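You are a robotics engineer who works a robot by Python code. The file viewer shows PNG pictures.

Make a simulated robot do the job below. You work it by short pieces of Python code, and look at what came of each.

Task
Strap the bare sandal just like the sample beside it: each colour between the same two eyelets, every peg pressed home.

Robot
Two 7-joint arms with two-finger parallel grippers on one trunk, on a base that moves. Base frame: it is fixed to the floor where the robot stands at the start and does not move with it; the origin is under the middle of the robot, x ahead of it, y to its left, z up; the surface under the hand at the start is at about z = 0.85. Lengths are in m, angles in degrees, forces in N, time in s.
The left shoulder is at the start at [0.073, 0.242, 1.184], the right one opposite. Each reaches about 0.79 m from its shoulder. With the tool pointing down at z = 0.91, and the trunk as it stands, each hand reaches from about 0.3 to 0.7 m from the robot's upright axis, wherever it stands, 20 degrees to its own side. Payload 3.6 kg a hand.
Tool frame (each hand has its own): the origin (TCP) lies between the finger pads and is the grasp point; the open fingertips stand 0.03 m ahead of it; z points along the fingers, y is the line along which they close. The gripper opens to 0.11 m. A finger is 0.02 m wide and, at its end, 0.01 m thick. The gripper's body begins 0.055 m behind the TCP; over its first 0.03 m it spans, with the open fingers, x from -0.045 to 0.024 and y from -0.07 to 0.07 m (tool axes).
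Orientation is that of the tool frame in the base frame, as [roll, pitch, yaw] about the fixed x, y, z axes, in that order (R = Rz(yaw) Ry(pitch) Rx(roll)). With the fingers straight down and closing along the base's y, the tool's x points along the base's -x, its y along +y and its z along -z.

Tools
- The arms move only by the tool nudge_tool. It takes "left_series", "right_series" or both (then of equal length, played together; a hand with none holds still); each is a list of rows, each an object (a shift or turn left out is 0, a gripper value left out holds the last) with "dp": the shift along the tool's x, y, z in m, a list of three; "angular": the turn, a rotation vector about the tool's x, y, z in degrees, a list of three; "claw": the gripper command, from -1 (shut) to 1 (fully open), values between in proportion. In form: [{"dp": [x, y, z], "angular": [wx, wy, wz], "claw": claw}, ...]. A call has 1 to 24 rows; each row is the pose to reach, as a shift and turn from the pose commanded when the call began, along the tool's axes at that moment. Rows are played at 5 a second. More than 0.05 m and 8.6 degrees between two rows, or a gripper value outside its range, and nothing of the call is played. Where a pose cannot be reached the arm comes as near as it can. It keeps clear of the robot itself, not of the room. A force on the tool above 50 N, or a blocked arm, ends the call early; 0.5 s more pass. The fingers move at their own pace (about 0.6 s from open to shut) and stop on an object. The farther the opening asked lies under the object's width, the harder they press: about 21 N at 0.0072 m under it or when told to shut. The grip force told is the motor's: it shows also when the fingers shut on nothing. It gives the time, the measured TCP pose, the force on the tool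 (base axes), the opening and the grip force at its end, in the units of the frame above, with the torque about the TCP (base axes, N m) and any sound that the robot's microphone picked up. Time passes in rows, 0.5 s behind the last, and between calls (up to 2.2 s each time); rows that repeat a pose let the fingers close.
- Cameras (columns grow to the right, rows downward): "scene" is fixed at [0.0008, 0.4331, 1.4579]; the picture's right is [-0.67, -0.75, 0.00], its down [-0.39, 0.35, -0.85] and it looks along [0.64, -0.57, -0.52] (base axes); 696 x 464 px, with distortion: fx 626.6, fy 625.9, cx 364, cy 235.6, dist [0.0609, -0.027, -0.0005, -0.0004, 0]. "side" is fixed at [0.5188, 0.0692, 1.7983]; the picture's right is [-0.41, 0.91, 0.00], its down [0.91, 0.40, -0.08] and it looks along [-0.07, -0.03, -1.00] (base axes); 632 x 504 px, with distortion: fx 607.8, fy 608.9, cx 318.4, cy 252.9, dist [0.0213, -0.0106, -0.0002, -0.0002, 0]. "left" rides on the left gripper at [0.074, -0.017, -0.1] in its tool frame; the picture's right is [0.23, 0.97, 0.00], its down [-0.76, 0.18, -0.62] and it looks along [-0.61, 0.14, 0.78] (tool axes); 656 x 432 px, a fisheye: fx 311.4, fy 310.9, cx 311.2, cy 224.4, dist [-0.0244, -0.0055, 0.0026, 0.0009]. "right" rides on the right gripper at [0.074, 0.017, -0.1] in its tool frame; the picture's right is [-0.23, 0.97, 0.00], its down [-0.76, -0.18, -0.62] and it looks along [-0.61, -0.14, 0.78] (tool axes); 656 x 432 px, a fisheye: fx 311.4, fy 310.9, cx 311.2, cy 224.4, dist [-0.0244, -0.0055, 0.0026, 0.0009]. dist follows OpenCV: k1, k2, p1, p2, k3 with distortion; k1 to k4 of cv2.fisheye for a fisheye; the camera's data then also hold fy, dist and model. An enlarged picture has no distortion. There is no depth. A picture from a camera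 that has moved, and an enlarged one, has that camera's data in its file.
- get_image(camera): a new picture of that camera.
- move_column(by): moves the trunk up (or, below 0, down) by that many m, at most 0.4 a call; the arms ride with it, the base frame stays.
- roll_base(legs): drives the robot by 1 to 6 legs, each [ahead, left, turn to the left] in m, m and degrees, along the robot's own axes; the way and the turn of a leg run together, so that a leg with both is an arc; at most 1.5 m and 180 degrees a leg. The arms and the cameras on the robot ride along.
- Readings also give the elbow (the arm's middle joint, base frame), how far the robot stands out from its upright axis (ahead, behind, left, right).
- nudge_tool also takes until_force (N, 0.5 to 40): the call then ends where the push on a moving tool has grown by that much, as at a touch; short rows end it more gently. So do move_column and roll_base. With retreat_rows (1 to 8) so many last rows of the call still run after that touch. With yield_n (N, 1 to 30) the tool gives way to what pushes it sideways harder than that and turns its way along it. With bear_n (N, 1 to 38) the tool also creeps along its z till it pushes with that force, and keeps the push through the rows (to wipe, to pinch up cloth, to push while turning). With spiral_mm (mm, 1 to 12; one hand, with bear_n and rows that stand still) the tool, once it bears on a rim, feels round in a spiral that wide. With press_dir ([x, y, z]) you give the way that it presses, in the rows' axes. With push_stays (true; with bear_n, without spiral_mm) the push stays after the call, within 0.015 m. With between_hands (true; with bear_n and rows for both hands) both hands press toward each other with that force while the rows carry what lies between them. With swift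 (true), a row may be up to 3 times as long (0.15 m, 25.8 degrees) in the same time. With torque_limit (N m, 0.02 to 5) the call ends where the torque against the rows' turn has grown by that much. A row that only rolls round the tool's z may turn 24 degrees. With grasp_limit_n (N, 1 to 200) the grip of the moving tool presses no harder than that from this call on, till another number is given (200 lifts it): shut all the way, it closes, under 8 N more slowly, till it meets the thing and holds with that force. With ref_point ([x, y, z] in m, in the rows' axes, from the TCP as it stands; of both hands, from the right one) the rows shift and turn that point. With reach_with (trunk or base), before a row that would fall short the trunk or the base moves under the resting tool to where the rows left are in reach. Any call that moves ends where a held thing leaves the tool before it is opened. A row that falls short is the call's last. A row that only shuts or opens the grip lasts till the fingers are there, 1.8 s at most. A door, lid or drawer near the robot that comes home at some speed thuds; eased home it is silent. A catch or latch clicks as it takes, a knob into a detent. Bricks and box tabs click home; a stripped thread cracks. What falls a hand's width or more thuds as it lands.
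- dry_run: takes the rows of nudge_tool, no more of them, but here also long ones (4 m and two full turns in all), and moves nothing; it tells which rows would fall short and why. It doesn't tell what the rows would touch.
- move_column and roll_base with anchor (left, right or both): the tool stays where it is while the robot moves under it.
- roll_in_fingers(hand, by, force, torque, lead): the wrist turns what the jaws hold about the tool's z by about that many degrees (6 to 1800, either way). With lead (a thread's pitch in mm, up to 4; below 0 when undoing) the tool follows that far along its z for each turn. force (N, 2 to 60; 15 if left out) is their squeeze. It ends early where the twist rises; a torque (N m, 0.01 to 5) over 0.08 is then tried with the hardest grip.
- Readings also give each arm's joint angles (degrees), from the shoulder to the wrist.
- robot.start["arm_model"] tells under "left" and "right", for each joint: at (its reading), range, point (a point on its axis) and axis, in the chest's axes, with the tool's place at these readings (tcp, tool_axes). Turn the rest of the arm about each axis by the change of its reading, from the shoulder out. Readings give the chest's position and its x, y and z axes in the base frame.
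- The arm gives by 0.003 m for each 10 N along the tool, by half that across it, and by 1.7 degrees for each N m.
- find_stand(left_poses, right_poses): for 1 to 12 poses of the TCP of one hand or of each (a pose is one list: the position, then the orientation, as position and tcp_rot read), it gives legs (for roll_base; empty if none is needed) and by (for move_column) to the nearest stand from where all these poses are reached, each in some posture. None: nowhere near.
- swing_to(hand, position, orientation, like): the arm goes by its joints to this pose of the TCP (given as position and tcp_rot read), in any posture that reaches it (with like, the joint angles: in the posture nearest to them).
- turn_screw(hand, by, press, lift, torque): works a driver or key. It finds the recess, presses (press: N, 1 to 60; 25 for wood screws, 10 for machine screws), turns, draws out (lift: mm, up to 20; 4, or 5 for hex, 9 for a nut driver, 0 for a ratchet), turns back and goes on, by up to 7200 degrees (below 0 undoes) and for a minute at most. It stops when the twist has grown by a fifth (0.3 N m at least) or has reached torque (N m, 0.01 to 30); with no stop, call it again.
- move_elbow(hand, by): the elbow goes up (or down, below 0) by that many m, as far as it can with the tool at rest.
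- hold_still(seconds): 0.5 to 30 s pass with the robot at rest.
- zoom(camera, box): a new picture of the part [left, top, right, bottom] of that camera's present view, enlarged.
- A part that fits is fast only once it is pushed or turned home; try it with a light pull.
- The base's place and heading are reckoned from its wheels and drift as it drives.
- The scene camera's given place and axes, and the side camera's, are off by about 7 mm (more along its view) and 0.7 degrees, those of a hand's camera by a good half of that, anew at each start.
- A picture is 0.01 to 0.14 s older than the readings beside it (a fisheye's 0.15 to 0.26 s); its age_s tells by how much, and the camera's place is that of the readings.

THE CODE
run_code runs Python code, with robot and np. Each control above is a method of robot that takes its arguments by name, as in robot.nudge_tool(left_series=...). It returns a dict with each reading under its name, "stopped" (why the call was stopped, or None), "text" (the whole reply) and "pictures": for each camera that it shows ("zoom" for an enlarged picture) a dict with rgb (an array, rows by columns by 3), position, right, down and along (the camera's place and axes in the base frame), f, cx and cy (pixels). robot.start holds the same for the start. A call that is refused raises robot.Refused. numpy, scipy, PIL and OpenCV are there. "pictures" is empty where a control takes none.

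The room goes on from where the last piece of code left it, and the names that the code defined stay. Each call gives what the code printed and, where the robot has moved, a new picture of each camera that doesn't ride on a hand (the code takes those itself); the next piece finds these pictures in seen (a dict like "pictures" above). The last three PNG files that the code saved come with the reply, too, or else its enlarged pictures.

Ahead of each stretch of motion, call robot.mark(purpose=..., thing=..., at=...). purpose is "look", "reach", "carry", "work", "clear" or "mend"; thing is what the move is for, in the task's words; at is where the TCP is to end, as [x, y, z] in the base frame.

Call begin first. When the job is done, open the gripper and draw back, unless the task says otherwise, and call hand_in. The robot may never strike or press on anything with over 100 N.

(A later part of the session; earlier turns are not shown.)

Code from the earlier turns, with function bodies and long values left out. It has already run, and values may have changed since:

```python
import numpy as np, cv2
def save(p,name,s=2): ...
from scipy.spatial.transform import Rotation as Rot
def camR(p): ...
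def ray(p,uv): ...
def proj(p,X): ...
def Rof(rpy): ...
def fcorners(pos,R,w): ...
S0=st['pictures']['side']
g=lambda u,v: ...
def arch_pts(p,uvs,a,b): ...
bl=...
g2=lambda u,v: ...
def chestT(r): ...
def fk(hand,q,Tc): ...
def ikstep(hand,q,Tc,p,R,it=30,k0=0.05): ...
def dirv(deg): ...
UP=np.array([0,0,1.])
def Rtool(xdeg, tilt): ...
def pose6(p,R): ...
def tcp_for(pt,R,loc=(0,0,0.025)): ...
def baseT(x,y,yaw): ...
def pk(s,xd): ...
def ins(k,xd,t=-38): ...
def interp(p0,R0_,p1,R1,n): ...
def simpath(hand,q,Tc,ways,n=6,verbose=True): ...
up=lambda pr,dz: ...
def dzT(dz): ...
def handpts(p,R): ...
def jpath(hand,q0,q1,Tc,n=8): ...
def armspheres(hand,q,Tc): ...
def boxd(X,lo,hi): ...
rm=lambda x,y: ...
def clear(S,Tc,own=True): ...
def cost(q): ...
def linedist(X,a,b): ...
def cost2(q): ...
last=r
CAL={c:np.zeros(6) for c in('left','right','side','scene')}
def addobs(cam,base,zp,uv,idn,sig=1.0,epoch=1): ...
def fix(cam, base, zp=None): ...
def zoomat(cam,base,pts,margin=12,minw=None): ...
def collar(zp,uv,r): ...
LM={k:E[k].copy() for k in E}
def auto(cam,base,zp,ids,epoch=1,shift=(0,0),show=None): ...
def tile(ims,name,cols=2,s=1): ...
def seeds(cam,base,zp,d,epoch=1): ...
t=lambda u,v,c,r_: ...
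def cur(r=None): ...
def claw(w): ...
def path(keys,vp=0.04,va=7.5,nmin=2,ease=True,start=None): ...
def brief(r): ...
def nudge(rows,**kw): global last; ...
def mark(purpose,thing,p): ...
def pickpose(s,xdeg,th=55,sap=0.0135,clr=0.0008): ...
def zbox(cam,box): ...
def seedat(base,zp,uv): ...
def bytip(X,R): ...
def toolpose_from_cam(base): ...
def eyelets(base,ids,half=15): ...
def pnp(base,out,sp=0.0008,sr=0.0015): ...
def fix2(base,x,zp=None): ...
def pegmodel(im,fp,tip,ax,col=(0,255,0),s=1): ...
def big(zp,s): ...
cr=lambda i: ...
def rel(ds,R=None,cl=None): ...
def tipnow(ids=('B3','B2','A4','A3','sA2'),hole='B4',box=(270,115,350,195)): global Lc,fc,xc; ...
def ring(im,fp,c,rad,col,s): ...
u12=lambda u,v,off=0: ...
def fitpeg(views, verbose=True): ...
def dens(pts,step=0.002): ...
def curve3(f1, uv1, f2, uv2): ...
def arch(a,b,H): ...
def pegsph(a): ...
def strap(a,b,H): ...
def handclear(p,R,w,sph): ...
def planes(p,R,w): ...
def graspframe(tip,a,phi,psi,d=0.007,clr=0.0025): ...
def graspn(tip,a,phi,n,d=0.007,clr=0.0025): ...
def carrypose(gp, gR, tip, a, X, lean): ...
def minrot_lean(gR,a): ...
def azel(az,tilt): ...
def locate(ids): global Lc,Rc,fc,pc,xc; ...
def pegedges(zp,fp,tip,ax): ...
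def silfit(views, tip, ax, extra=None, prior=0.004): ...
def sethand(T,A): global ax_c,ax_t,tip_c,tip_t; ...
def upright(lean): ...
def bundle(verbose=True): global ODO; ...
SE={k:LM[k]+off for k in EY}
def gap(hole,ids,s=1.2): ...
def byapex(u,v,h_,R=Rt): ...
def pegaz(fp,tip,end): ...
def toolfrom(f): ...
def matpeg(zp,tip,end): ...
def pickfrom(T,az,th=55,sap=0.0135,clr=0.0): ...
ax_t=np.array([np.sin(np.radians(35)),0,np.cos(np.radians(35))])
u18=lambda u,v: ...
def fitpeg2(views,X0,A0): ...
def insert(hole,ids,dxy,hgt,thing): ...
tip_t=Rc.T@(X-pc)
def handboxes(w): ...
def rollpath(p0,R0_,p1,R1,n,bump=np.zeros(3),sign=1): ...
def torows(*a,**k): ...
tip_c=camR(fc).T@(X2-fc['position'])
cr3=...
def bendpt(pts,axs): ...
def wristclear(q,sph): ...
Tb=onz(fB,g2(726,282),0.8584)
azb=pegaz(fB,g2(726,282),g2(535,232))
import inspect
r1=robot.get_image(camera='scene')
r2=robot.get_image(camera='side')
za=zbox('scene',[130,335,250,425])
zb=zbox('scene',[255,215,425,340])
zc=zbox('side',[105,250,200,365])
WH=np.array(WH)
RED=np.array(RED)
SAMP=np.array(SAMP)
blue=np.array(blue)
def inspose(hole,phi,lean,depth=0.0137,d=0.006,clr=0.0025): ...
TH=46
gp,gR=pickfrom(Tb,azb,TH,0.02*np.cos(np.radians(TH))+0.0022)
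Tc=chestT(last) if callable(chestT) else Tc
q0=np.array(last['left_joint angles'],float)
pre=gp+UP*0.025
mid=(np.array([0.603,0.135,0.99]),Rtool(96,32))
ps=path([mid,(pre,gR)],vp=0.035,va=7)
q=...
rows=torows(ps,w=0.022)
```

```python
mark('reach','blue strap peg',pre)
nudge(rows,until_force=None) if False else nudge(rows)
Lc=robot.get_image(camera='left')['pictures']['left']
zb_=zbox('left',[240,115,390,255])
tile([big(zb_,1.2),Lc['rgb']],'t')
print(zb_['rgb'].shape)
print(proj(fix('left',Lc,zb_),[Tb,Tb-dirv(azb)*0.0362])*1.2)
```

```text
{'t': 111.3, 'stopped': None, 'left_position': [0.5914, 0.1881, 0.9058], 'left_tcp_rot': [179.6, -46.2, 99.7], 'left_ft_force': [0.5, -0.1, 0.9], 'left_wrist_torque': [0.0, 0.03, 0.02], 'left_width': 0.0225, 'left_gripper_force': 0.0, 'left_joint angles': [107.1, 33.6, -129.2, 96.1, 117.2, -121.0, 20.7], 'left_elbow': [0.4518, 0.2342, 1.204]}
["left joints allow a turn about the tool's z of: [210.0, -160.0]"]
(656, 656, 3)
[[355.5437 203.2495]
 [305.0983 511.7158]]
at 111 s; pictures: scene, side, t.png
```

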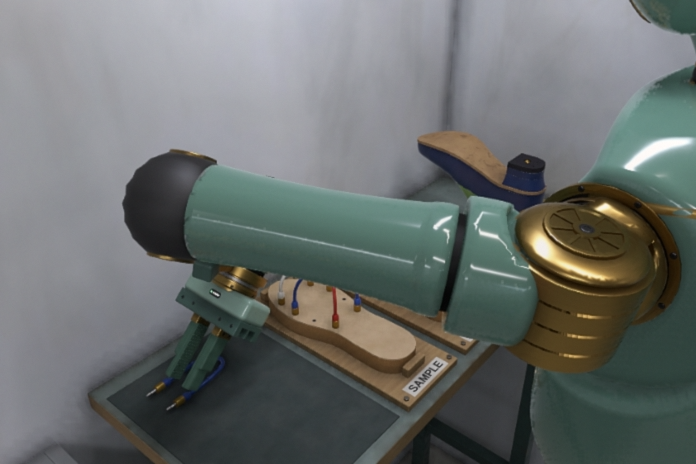

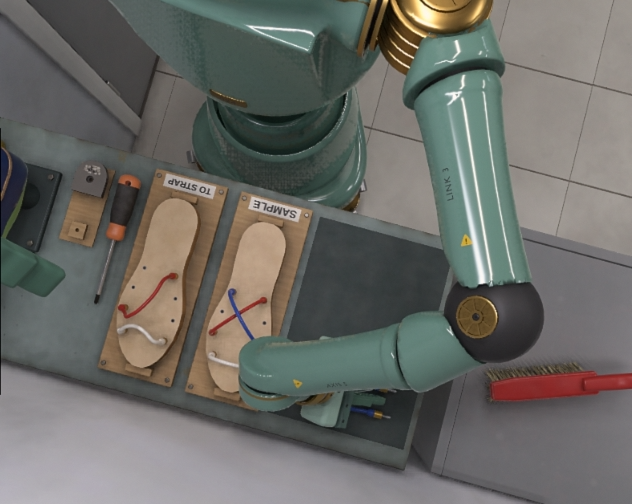

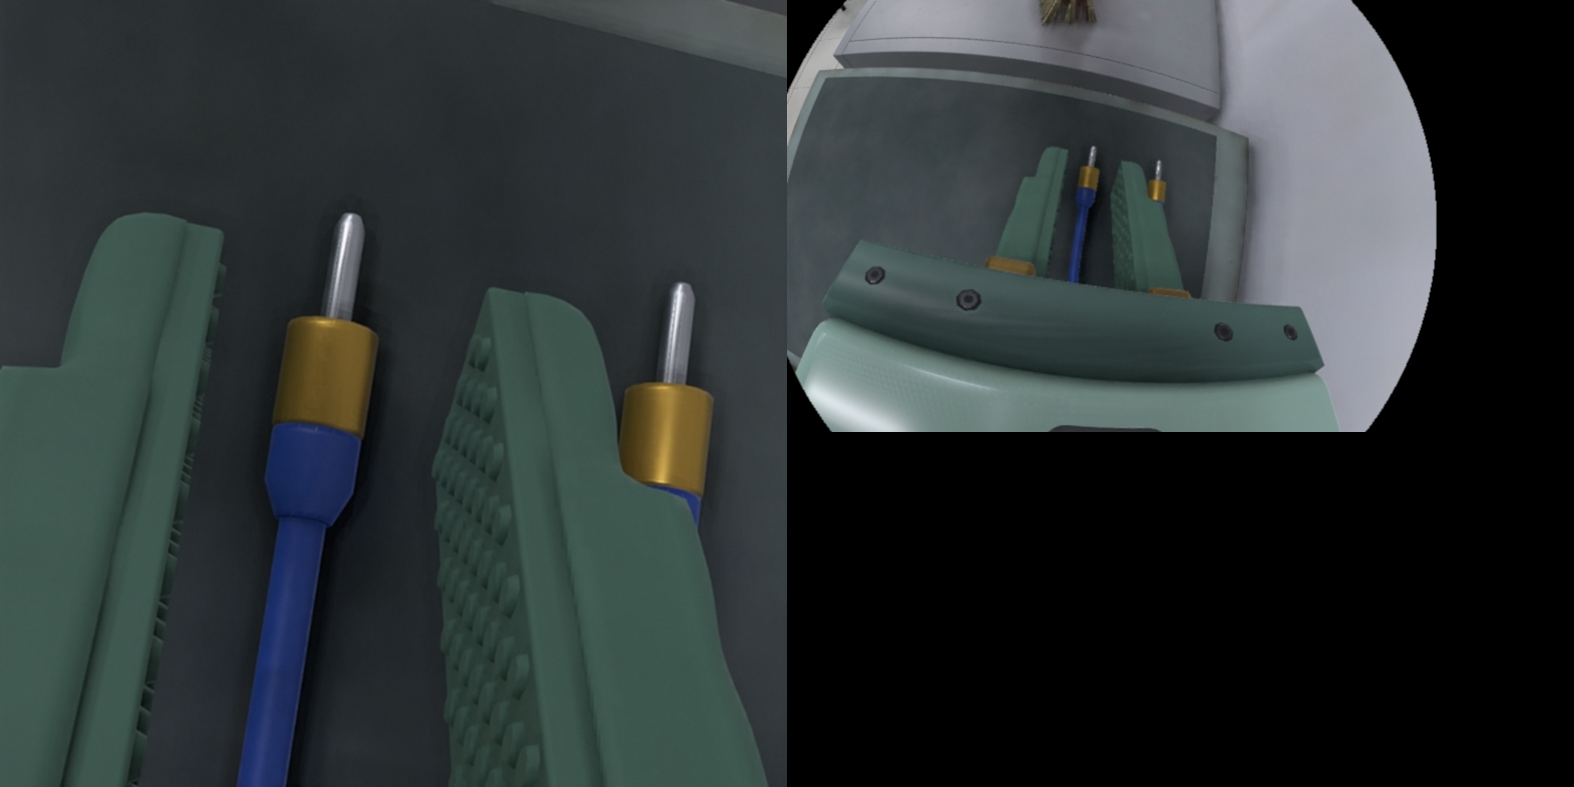

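```python
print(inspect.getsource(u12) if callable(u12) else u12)
U=lambda x,y,s=1.2:((x+.5)/s-.5,(y+.5)/s-.5)
T,a=matpeg(zb_,U(351,214),U(301,521))
print(T,a)
f=fix('left',Lc,zb_);pc,Rc=toolfrom(fix('left',Lc));print(pc,cur()[0])
azn=np.degrees(np.arctan2(a[1],a[0]))
gp,gR=pickfrom(T,azn,TH,0.02*np.cos(np.radians(TH))+0.0022)
print(gp-pc,np.degrees(Rot.from_matrix(gR@Rc.T).as_rotvec()))
```

```text
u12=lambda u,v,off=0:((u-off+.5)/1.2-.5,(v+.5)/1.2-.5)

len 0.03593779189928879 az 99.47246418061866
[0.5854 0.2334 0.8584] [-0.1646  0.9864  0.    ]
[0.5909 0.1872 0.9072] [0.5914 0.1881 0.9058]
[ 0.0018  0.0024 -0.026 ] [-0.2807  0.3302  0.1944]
at 111 s; pictures: none, as the robot has not moved
```

```python
d=gp-pc
mark('reach','blue strap peg',gp)
zs_=[-0.005,-0.010,-0.015,-0.019,-0.022,-0.024,-0.0255,-0.027,-0.0285]
nudge(rel([(d[0]*min(1,(i+1)/3),d[1]*min(1,(i+1)/3),z) for i,z in enumerate(zs_)],Rc),until_force=2.5)
Lc=robot.get_image(camera='left')['pictures']['left']
zb_=zbox('left',[240,115,390,255])
tile([big(zb_,1.2)],'t',cols=1)
print(toolfrom(fix('left',Lc))[0])
```

```text
{'t': 113.9, 'stopped': "stopped in row 9 (left hand): the force on the tool changed by as much as was asked; the commanded pose now lies on the row's line, as far along as the tool got", 'left_position': [0.5957, 0.1925, 0.8803], 'left_tcp_rot': [179.6, -46.2, 99.7], 'left_ft_force': [-0.2, -0.5, 1.3], 'left_wrist_torque': [0.04, -0.01, -0.03], 'left_width': 0.0225, 'left_gripper_force': 0.1, 'left_joint angles': [102.8, 32.8, -128.5, 92.5, 113.2, -118.4, 18.9], 'left_elbow': [0.456, 0.2265, 1.183]}
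["left joints allow a turn about the tool's z of: [210.0, -160.0]", "stopped in row 9 (left hand): the force on the tool changed by as much as was asked; the commanded pose now lies on the row's line, as far along as the tool got"]
[0.5949 0.1911 0.8798]
at 114 s; pictures: scene, side, t.png
```

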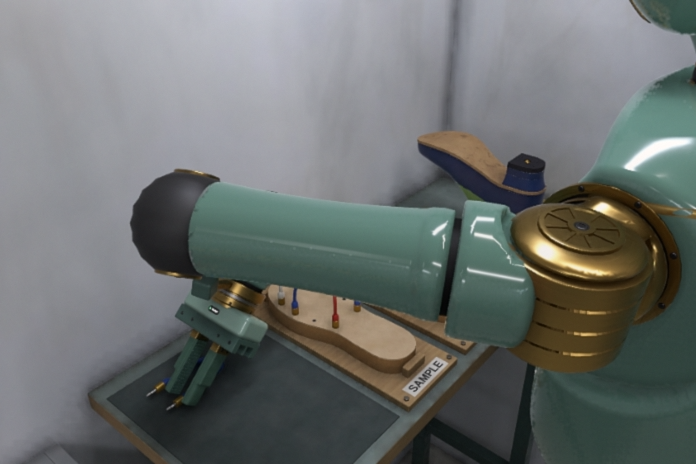

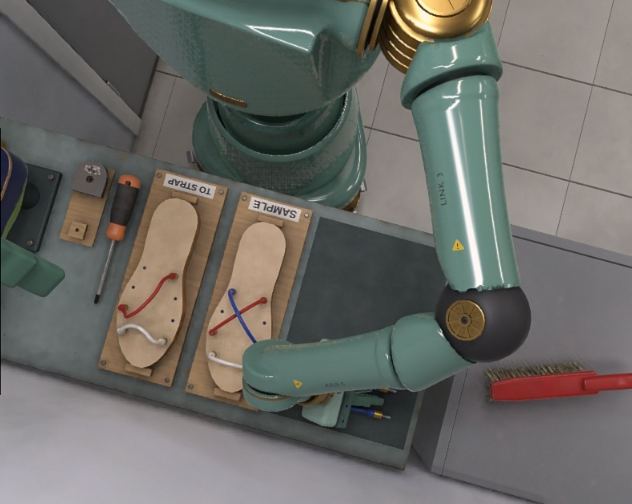

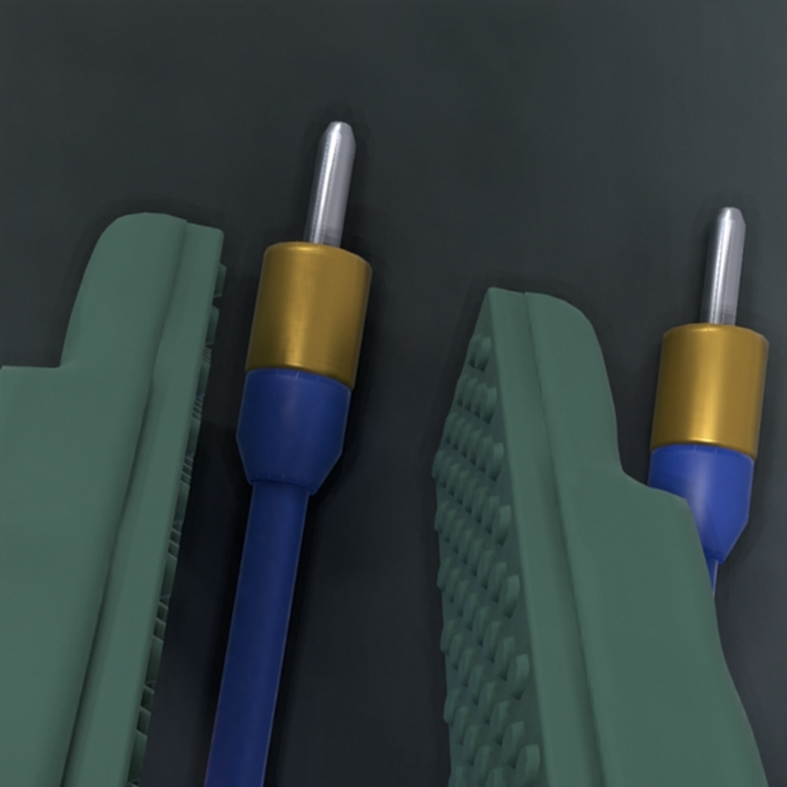

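```python
T,a=matpeg(zb_,U(340,122),U(280,482))
pc,Rc=toolfrom(fix('left',Lc))
azn=np.degrees(np.arctan2(a[1],a[0]))
gp,gR=pickfrom(T,azn,TH,0.02*np.cos(np.radians(TH))+0.0022)
print(T,gp-pc,Rc.T@(T-pc),Rc.T@a)
```

```text
len 0.03548122342392272 az 99.62226206191953
[0.5847 0.2341 0.8584] [-0.0028 -0.0008  0.0014] [ 0.0151 -0.0031  0.0466] [ 0.6931 -0.0024  0.7208]
at 114 s; pictures: none, as the robot has not moved
```

```python
mark('reach','blue strap peg',pc+[-0.0027,-0.0005,0.0006])
rows=rel([(-0.0027,-0.0005,0.0006)]*4,Rc)
rows[0]['claw']=claw(0.017)
for r_ in rows[1:]: r_['claw']=-1
nudge(rows)
Lc=robot.get_image(camera='left')['pictures']['left']
zb_=zbox('left',[240,115,390,255]);ZG3,LG3=zb_,Lc
zc_=zbox('scene',[140,345,230,420])
tile([big(zb_,1.2),big(zc_,1.2)],'t',cols=2)
```

```text
{'t': 114.9, 'stopped': None, 'left_position': [0.5927, 0.1936, 0.8807], 'left_tcp_rot': [179.6, -46.1, 99.6], 'left_ft_force': [-0.4, -0.5, -0.2], 'left_wrist_torque': [0.02, -0.01, 0.02], 'left_width': 0.0093, 'left_gripper_force': 20.7, 'left_joint angles': [102.2, 33.6, -127.3, 93.2, 113.4, -120.0, 19.9], 'left_elbow': [0.4548, 0.2291, 1.18]}
['left_mean force: [-0.05, -0.14, -0.03]', 'right_mean force: [-0.03, -0.39, -0.11]', "left joints allow a turn about the tool's z of: [210.0, -160.0]"]
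at 115 s; pictures: scene, side, t.png
```

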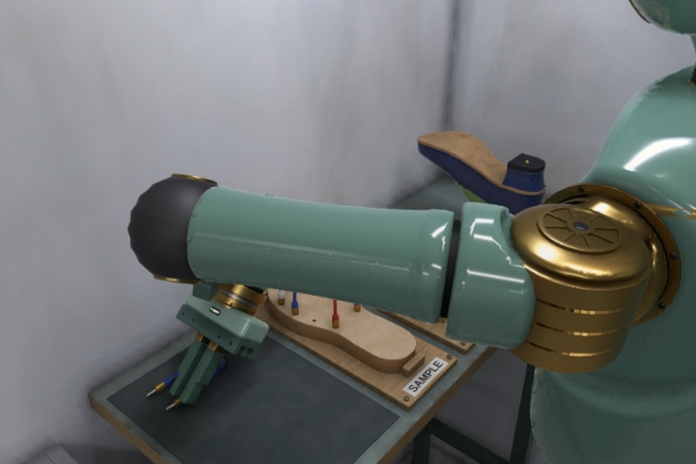

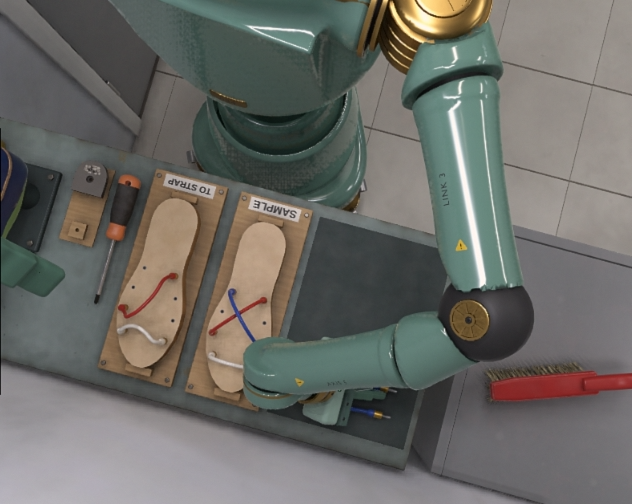

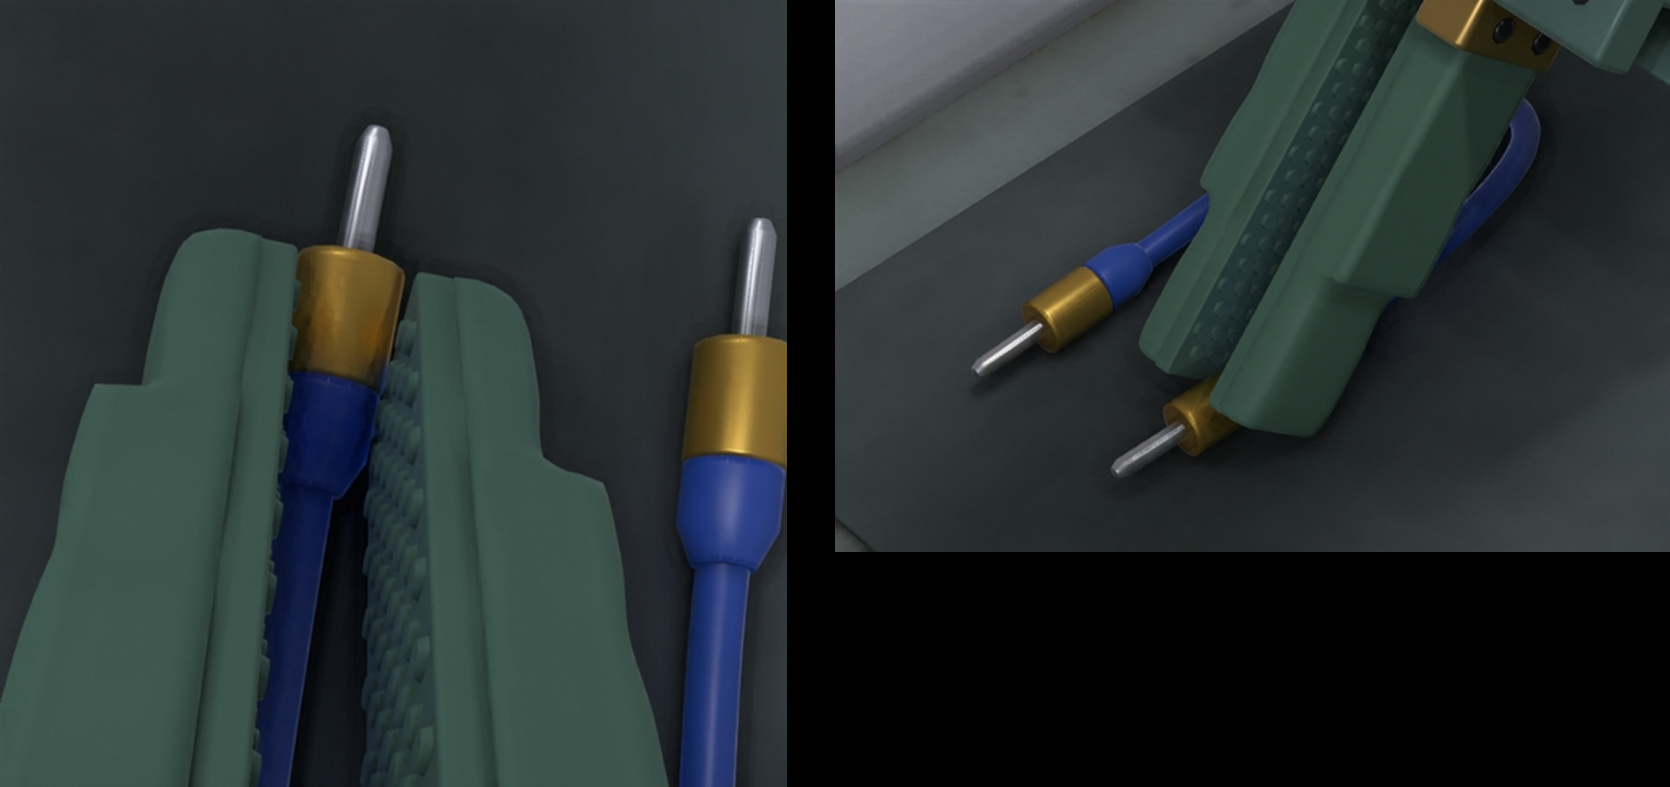

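```python
T,a=matpeg(zb_,U(376,126),U(305,492))
fc=fix('left',Lc);pc,Rc=toolfrom(fc)
sethand(T,a);print(tip_t,ax_t,tip_c)
LEAN=141
Rup=upright(LEAN)
hover=np.array([0.583,-0.205,0.888+0.035])
ks=[bytip(T+[0,-0.004,0.025],Rtool(100,33)),
    bytip([0.587,0.20,0.945],Rtool(105,8)),
    bytip([0.585,0.10,1.005],Rtool(116,-18)),
    bytip([0.582,-0.05,1.015],Rtool(130,-36)),
    bytip([0.581,-0.175,0.985],upright(139)),
    bytip(hover,Rup)]
ps=path(ks,vp=0.04,va=7.5,start=(pc,Rc))
Tc=chestT(last);q=np.array(last['left_joint angles'],float)
ALL=np.vstack([SAMP,WH,RED])
for p_,R_ in ps+[bytip(LM['A1']+[0,0,-0.0137],Rup)]:
    q,ep,er,pts=ikstep('left',q,Tc,p_,R_,it=30)
    X=p_+R_@tip_t;fr_=X+R_[:,1]*0.028-UP*0.015
    print(np.round(X,3),handclear(p_,R_,0.01,ALL),wristclear(q,ALL)[0].min(),'free',round((np.linalg.norm(ALL[:,:3]-fr_,axis=1)-ALL[:,3]).min()*1000),planes(p_,R_,0.01)[3],np.round(q).astype(int),np.round(pts[5],2),round(ep*1000,1))
rows=torows(ps,start=(pc,Rc))
print(len(rows),robot.dry_run(left_series=rows)['text'])
```

```text
len 0.03616850323310482 az 97.93147700124587
[0.0157 0.0003 0.0461] [0.693  0.026  0.7205] [ 0.0003 -0.0455  0.1452]
[0.585 0.235 0.866] ('ring', np.float64(37.7)) 42.0 free 216 43 [  99   39 -118   95  113 -125   20] [0.61 0.07 1.03] 0.0
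[0.585 0.232 0.88 ] ('motor', np.float64(62.6)) 81.0 free 211 43 [  99   45 -112   99  113 -124   16] [0.61 0.09 1.07] 0.0
[0.585 0.227 0.896] ('motor', np.float64(83.5)) 119.0 free 205 42 [ 100   49 -107  101  116 -121   11] [0.61 0.11 1.1 ] 0.0
[0.586 0.219 0.915] ('motor', np.float64(98.5)) 156.0 free 197 41 [ 101   53 -102  102  119 -119    8] [0.61 0.13 1.13] 0.0
[0.587 0.208 0.933] ('motor', np.float64(112.7)) 189.0 free 188 41 [ 102   56  -98  103  123 -117    6] [0.6  0.14 1.16] 0.0
[0.587 0.196 0.95 ] ('motor', np.float64(129.2)) 217.0 free 178 42 [ 103   59  -95  104  126 -114    4] [0.6  0.16 1.18] 0.0
[0.587 0.175 0.969] ('tip-', np.float64(133.3)) 239.0 free 162 46 [ 103   61  -91  105  129 -111    5] [0.59 0.17 1.21] 0.0
[0.586 0.148 0.988] ('tip-', np.float64(118.5)) 254.0 free 140 53 [ 103   62  -88  107  132 -107    7] [0.58 0.16 1.22] 0.0
[0.585 0.117 1.001] ('tip-', np.float64(103.1)) 260.0 free 116 61 [ 102   63  -84  110  131 -101   10] [0.57 0.16 1.23] 0.0
[0.585 0.082 1.007] ('tip-', np.float64(85.6)) 254.0 free 88 72 [ 99  63 -81 115 127 -94  14] [0.55 0.14 1.23] 0.0
[0.584 0.039 1.011] ('tip-', np.float64(69.8)) 240.0 free 57 85 [ 97  62 -78 120 120 -86  22] [0.53 0.12 1.23] 0.0
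[ 0.583 -0.003  1.013] ('tip-', np.float64(60.2)) 227.0 free 38 99 [ 95  59 -77 125 112 -81  32] [0.52 0.09 1.22] 0.0
[ 0.582 -0.044  1.015] ('tip+', np.float64(65.3)) 214.0 free 42 113 [ 94  54 -77 129 103 -77  44] [0.5  0.05 1.22] 0.0
[ 0.582 -0.085  1.013] ('tip+', np.float64(79.0)) 203.0 free 51 126 [ 93  48 -78 131  93 -77  57] [0.49 0.02 1.21] 0.0
[ 0.581 -0.125  1.006] ('tip+', np.float64(85.0)) 191.0 free 60 138 [ 91  41 -79 132  84 -79  69] [ 0.48 -0.02  1.19] 0.0
[ 0.581 -0.162  0.992] ('tip+', np.float64(65.3)) 171.0 free 32 149 [ 89  34 -81 131  76 -82  79] [ 0.47 -0.06  1.17] 0.0
[ 0.582 -0.19   0.966] ('tip+', np.float64(49.1)) 146.0 free 23 155 [ 84  28 -83 128  69 -85  84] [ 0.47 -0.09  1.15] 0.0
[ 0.582 -0.202  0.936] ('fin+', np.float64(41.8)) 121.0 free 28 157 [ 79  25 -84 126  63 -86  84] [ 0.47 -0.1   1.12] 0.0
[ 0.583 -0.205  0.923] ('fin+', np.float64(35.6)) 111.0 free 28 158 [ 76  24 -84 125  60 -86  83] [ 0.47 -0.11  1.1 ] 0.0
[ 0.569 -0.185  0.874] ('fin+', np.float64(8.3)) 89.0 free 43 169 [ 67  29 -85 126  50 -82  80] [ 0.45 -0.09  1.06] 0.0
19 every row is in reach
at 115 s; pictures: scene, side
```

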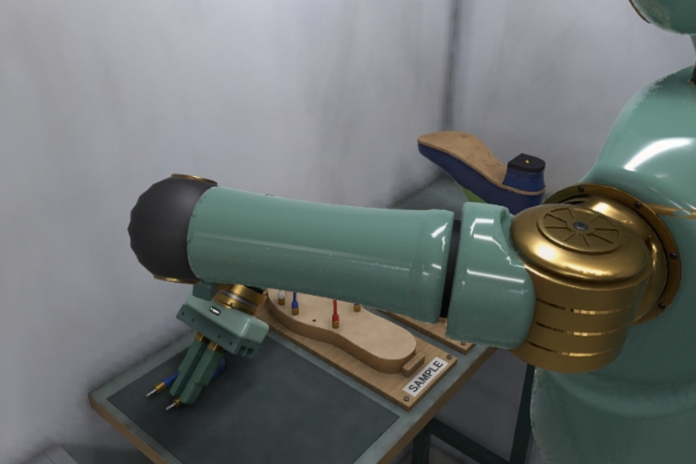

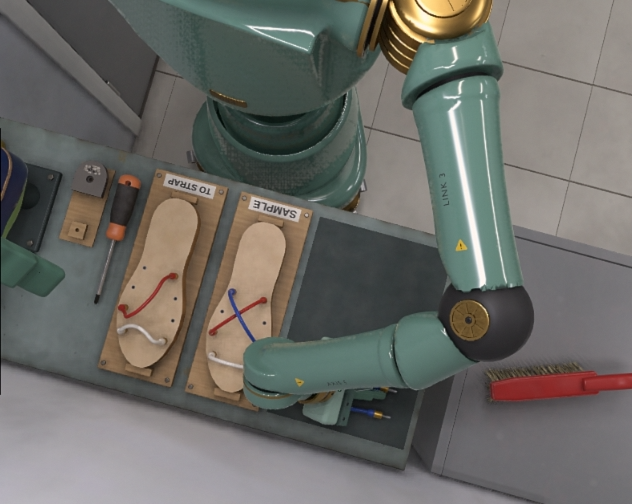

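```python
mark('carry','blue strap',ps[-1][0])
nudge(rows)
Lc=robot.get_image(camera='left')['pictures']['left']
Rr_=robot.get_image(camera='right')['pictures']['right']
tile([big(Lc,1.3),big(Rr_,1.3)],'t')
```

```text
{'t': 119.2, 'stopped': None, 'left_position': [0.5676, -0.1911, 0.9693], 'left_tcp_rot': [-177.5, 44.0, 142.5], 'left_ft_force': [-0.9, 0.4, -0.7], 'left_wrist_torque': [-0.04, 0.02, 0.0], 'left_width': 0.0093, 'left_gripper_force': 20.7, 'left_joint angles': [94.5, 24.0, -101.7, 124.5, 57.5, -71.8, 93.6], 'left_elbow': [0.4795, 0.1804, 1.1558]}
["left joints allow a turn about the tool's z of: [330.0, -130.0]"]
at 119 s; pictures: scene, side, t.png
```

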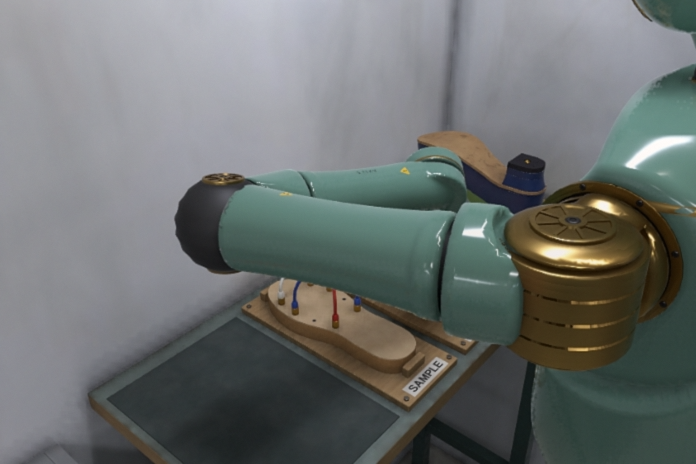

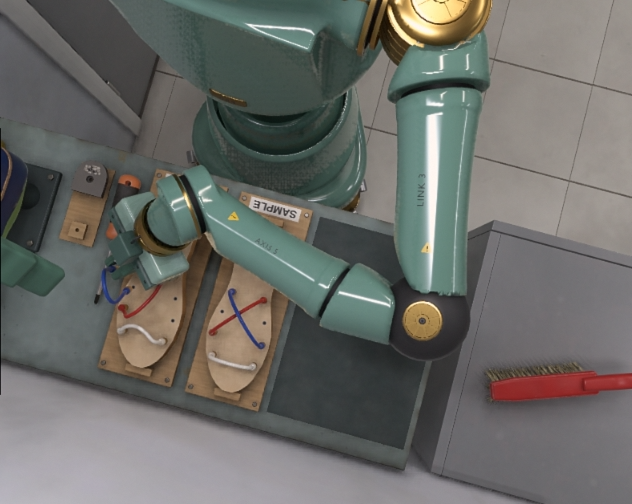

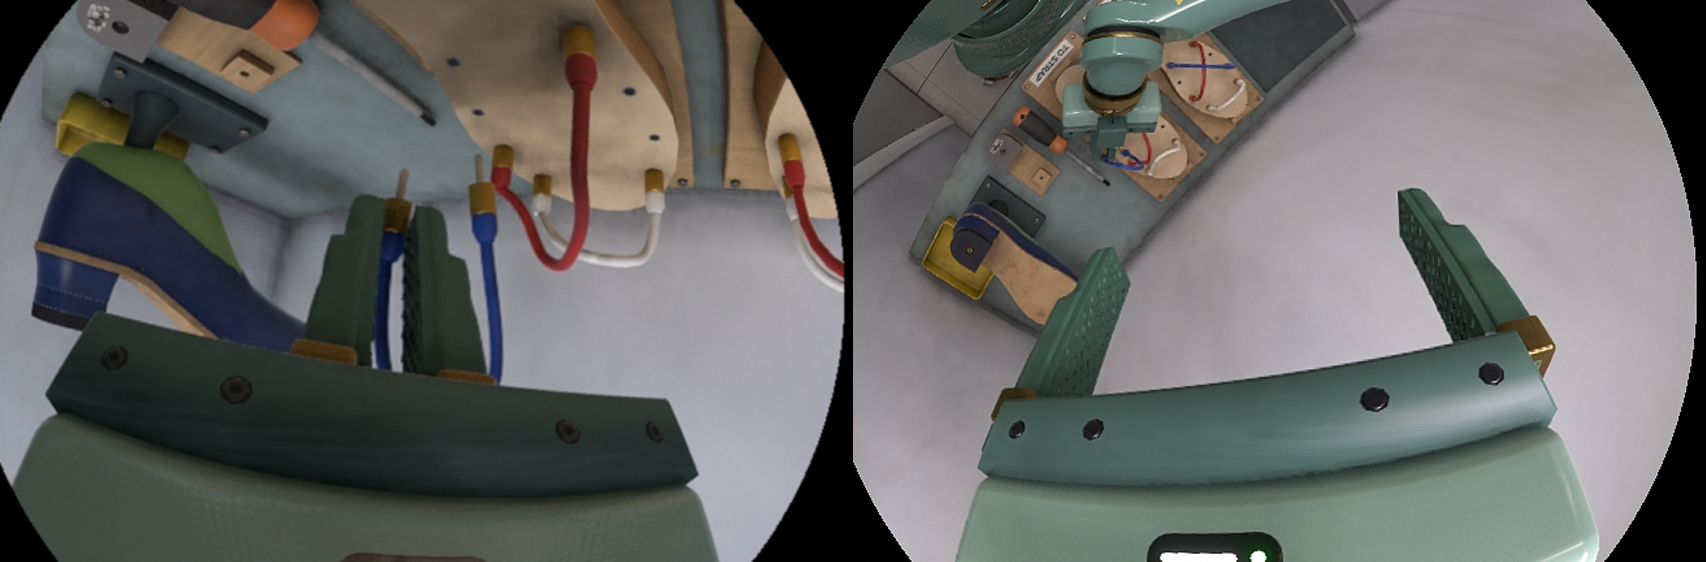

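```python
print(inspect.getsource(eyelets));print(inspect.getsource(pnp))
IDS=['A1','A2','B2','B3']
locate(IDS)
X=fc['position']+camR(fc)@tip_c;print(X,X-LM['A2'])
zl=zbox('left',[285,75,405,195]);fl_=fix2(Lc,xc,zl)
zs=zbox('side',[92,255,162,325]);fs=fix('side',S0,zs)
Rr_=robot.get_image(camera='right')['pictures']['right']
zr=zbox('right',[180,90,250,150])
tile([big(zl,1.2),big(zs,1.2),big(zr,1.2)],'t',cols=2)
print(zl['rgb'].shape,zs['rgb'].shape,zr['rgb'].shape,proj(fl_,X)*1.2,proj(fs,X)*1.2)
```

```text
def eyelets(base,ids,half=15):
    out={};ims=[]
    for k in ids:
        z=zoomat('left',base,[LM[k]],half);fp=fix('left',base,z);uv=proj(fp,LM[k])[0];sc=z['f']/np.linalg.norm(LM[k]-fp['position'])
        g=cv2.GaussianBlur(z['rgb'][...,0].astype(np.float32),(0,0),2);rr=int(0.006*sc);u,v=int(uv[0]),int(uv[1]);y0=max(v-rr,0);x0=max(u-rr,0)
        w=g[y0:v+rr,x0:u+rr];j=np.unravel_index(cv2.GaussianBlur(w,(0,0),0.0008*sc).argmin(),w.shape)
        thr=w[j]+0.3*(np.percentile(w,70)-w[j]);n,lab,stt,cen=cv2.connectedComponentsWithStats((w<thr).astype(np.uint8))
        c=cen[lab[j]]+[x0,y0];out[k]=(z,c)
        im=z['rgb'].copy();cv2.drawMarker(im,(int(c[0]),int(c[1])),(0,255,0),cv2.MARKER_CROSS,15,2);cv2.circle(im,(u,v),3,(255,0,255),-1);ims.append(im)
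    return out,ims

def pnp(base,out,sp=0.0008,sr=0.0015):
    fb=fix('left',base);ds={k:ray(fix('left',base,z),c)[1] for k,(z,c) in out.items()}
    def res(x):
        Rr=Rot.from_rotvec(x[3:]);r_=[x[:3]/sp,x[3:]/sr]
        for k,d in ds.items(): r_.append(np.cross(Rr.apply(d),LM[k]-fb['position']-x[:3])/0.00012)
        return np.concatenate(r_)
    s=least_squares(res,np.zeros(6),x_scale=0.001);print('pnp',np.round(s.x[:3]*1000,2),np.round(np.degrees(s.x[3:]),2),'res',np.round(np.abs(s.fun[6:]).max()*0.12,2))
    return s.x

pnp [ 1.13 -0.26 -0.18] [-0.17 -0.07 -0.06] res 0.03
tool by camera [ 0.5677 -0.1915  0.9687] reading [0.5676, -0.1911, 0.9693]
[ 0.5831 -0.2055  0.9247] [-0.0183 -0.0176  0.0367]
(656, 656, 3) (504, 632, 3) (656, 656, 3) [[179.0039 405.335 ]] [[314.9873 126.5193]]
at 119 s; pictures: t.png
```

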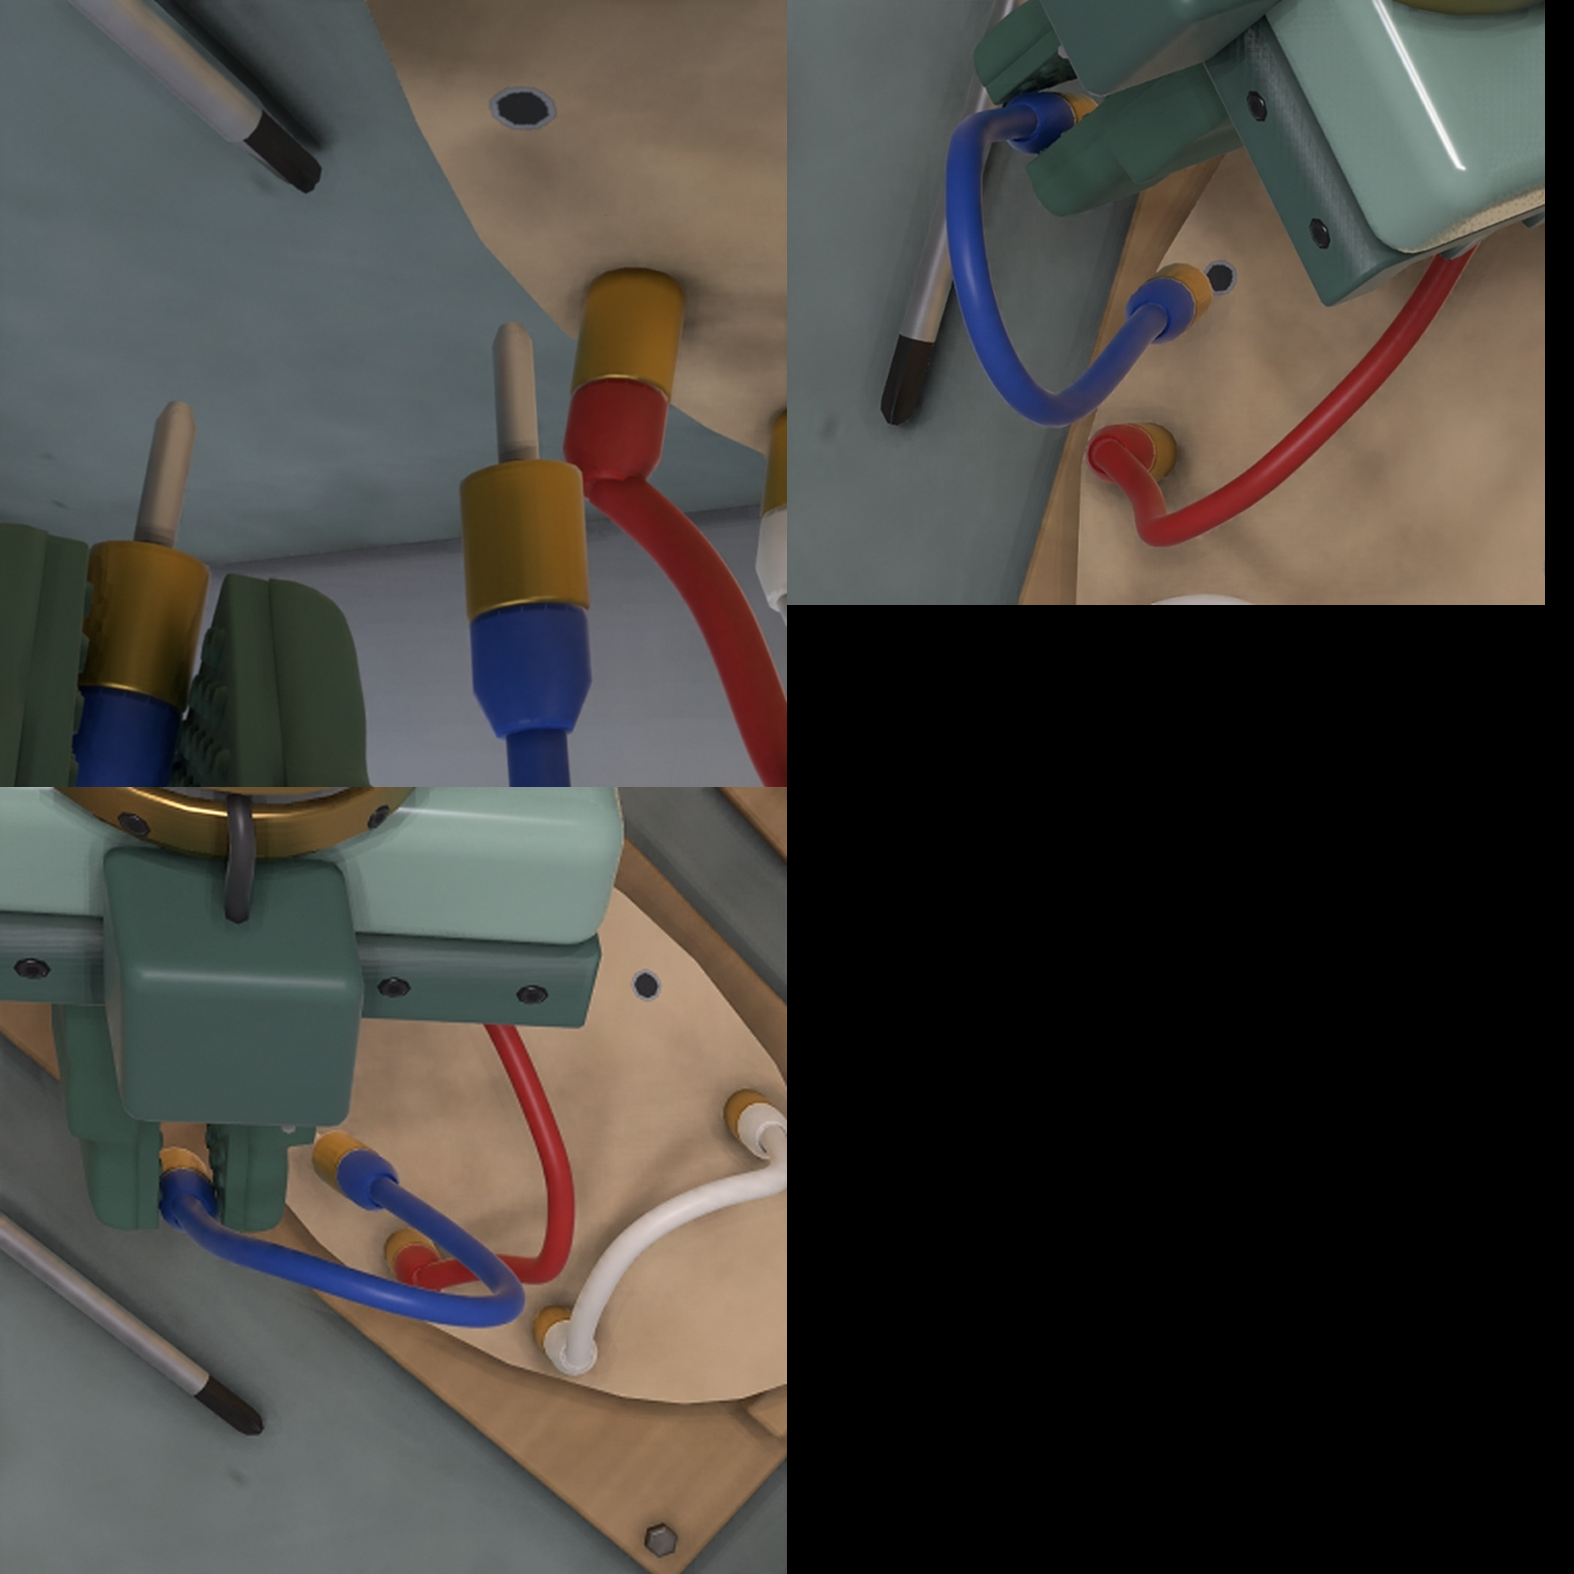

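```python
print(CAL.keys())
frr=fix('right',Rr_,zr) if 'right' in CAL else zr
print(proj(frr,[LM['B3'],LM['A3'],LM['A4'],LM['B4']])*1.2+[0,787], proj(fs,[LM['A2']])*1.2+[787,0],proj(fl_,[LM['A2']])*1.2)
def shifted(f,X,uv):
    # turn the camera a little so that landmark X lands on pixel uv
    o,d=ray(f,uv);t=np.array(X)-o;t/=np.linalg.norm(t);Rr=Rot.from_rotvec(np.cross(d,t));q=dict(f)
    for k in('right','down','along'): q[k]=Rr.apply(q[k])
    return q
fr2=shifted(frr,LM['B3'],U(647,986-787));fs2=shifted(fs,LM['A2'],U(1220-787,277))
Tf,Af=fitpeg2([(fl_,{0:U(511,324),0.0137:U(521,477),0.0257:U(529,608),0.0362:U(538,728)}),
   (fs2,{0.0362:U(1158-787,317),0.0137:U(1184-787,291)}),
   (fr2,{0.0362:U(380,1190-787),0.0137:U(340,1157-787)})],LM['A2']+UP*0.025,-UP)
print(Tf-LM['A2'],Tf-X)
i1=pegmodel(big(zl,1.2),fl_,Tf,Af,s=1.2);i1=pegmodel(i1,fl_,X,Rc@ax_t,s=1.2)
i2=pegmodel(big(zs,1.2),fs2,Tf,Af,s=1.2);i2=pegmodel(i2,fs2,X,Rc@ax_t,s=1.2)
i3=pegmodel(big(zr,1.2),fr2,Tf,Af,s=1.2);i3=pegmodel(i3,fr2,X,Rc@ax_t,s=1.2)
tile([i1,i2,i3],'t')
```

```text
dict_keys(['left', 'right', 'side', 'scene'])
[[ 644.8817  981.9054]
 [ 408.3256 1251.4303]
 [ 554.4041 1327.5487]
 [ 747.0062 1111.2542]] [[1218.3745  277.1818]] [[522.6781 108.3657]]
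tip [ 0.6005 -0.1849  0.9094] axis [-0.1451 -0.1745 -0.9739] az -129.7 tilt 13.1 res 0.73
[-0.0008  0.003   0.0214] [ 0.0175  0.0206 -0.0153]
at 119 s; pictures: t.png
```

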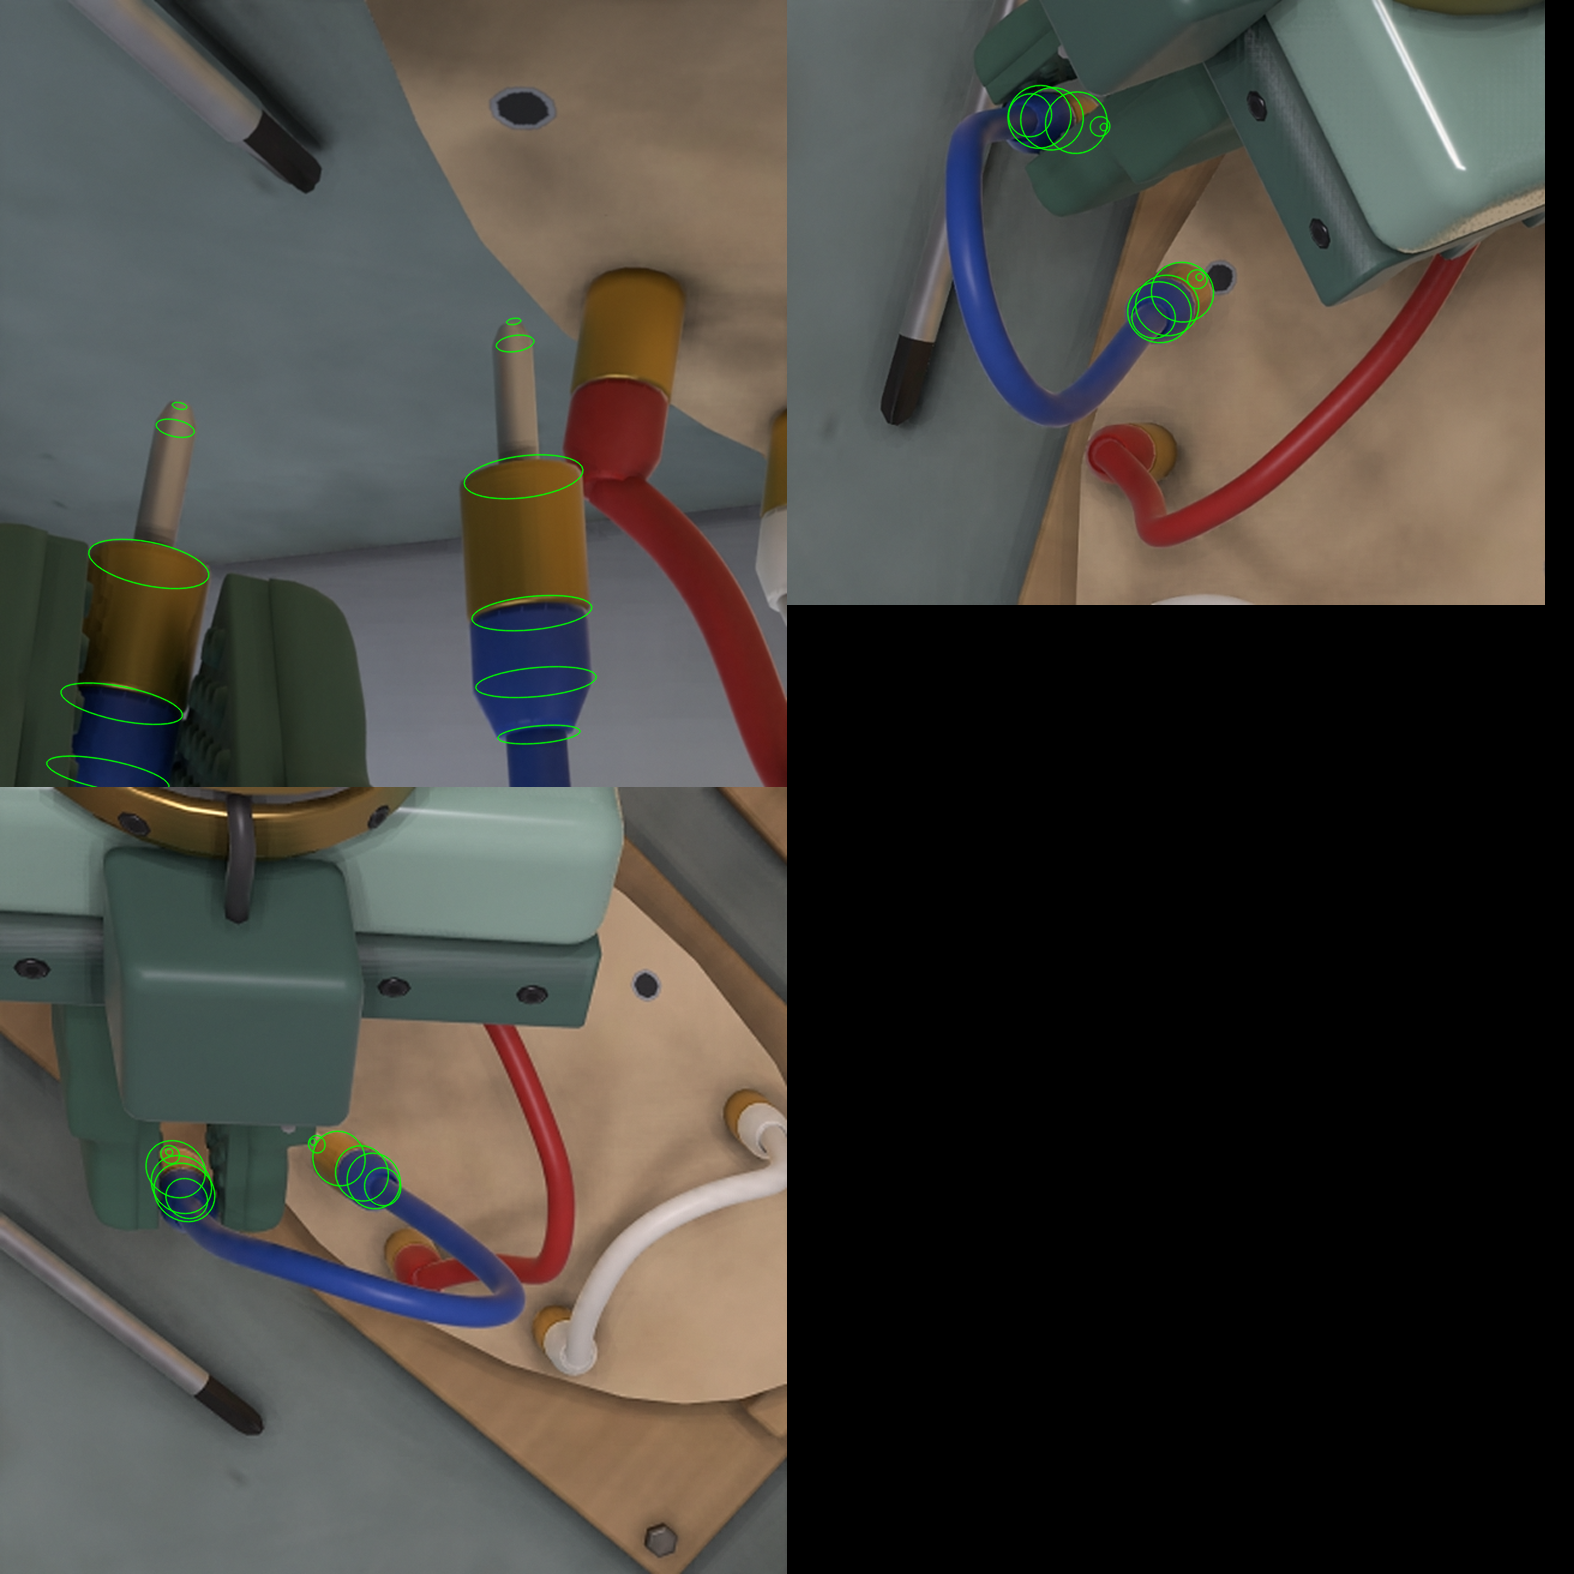

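```python
zl2=zbox('left',[285,125,345,205]);f2=fix2(Lc,xc,zl2);save(big(zl2,1.5),'t',1)
print(zl2['rgb'].shape)
```

```text
(656, 656, 3)
at 119 s; pictures: t.png
```

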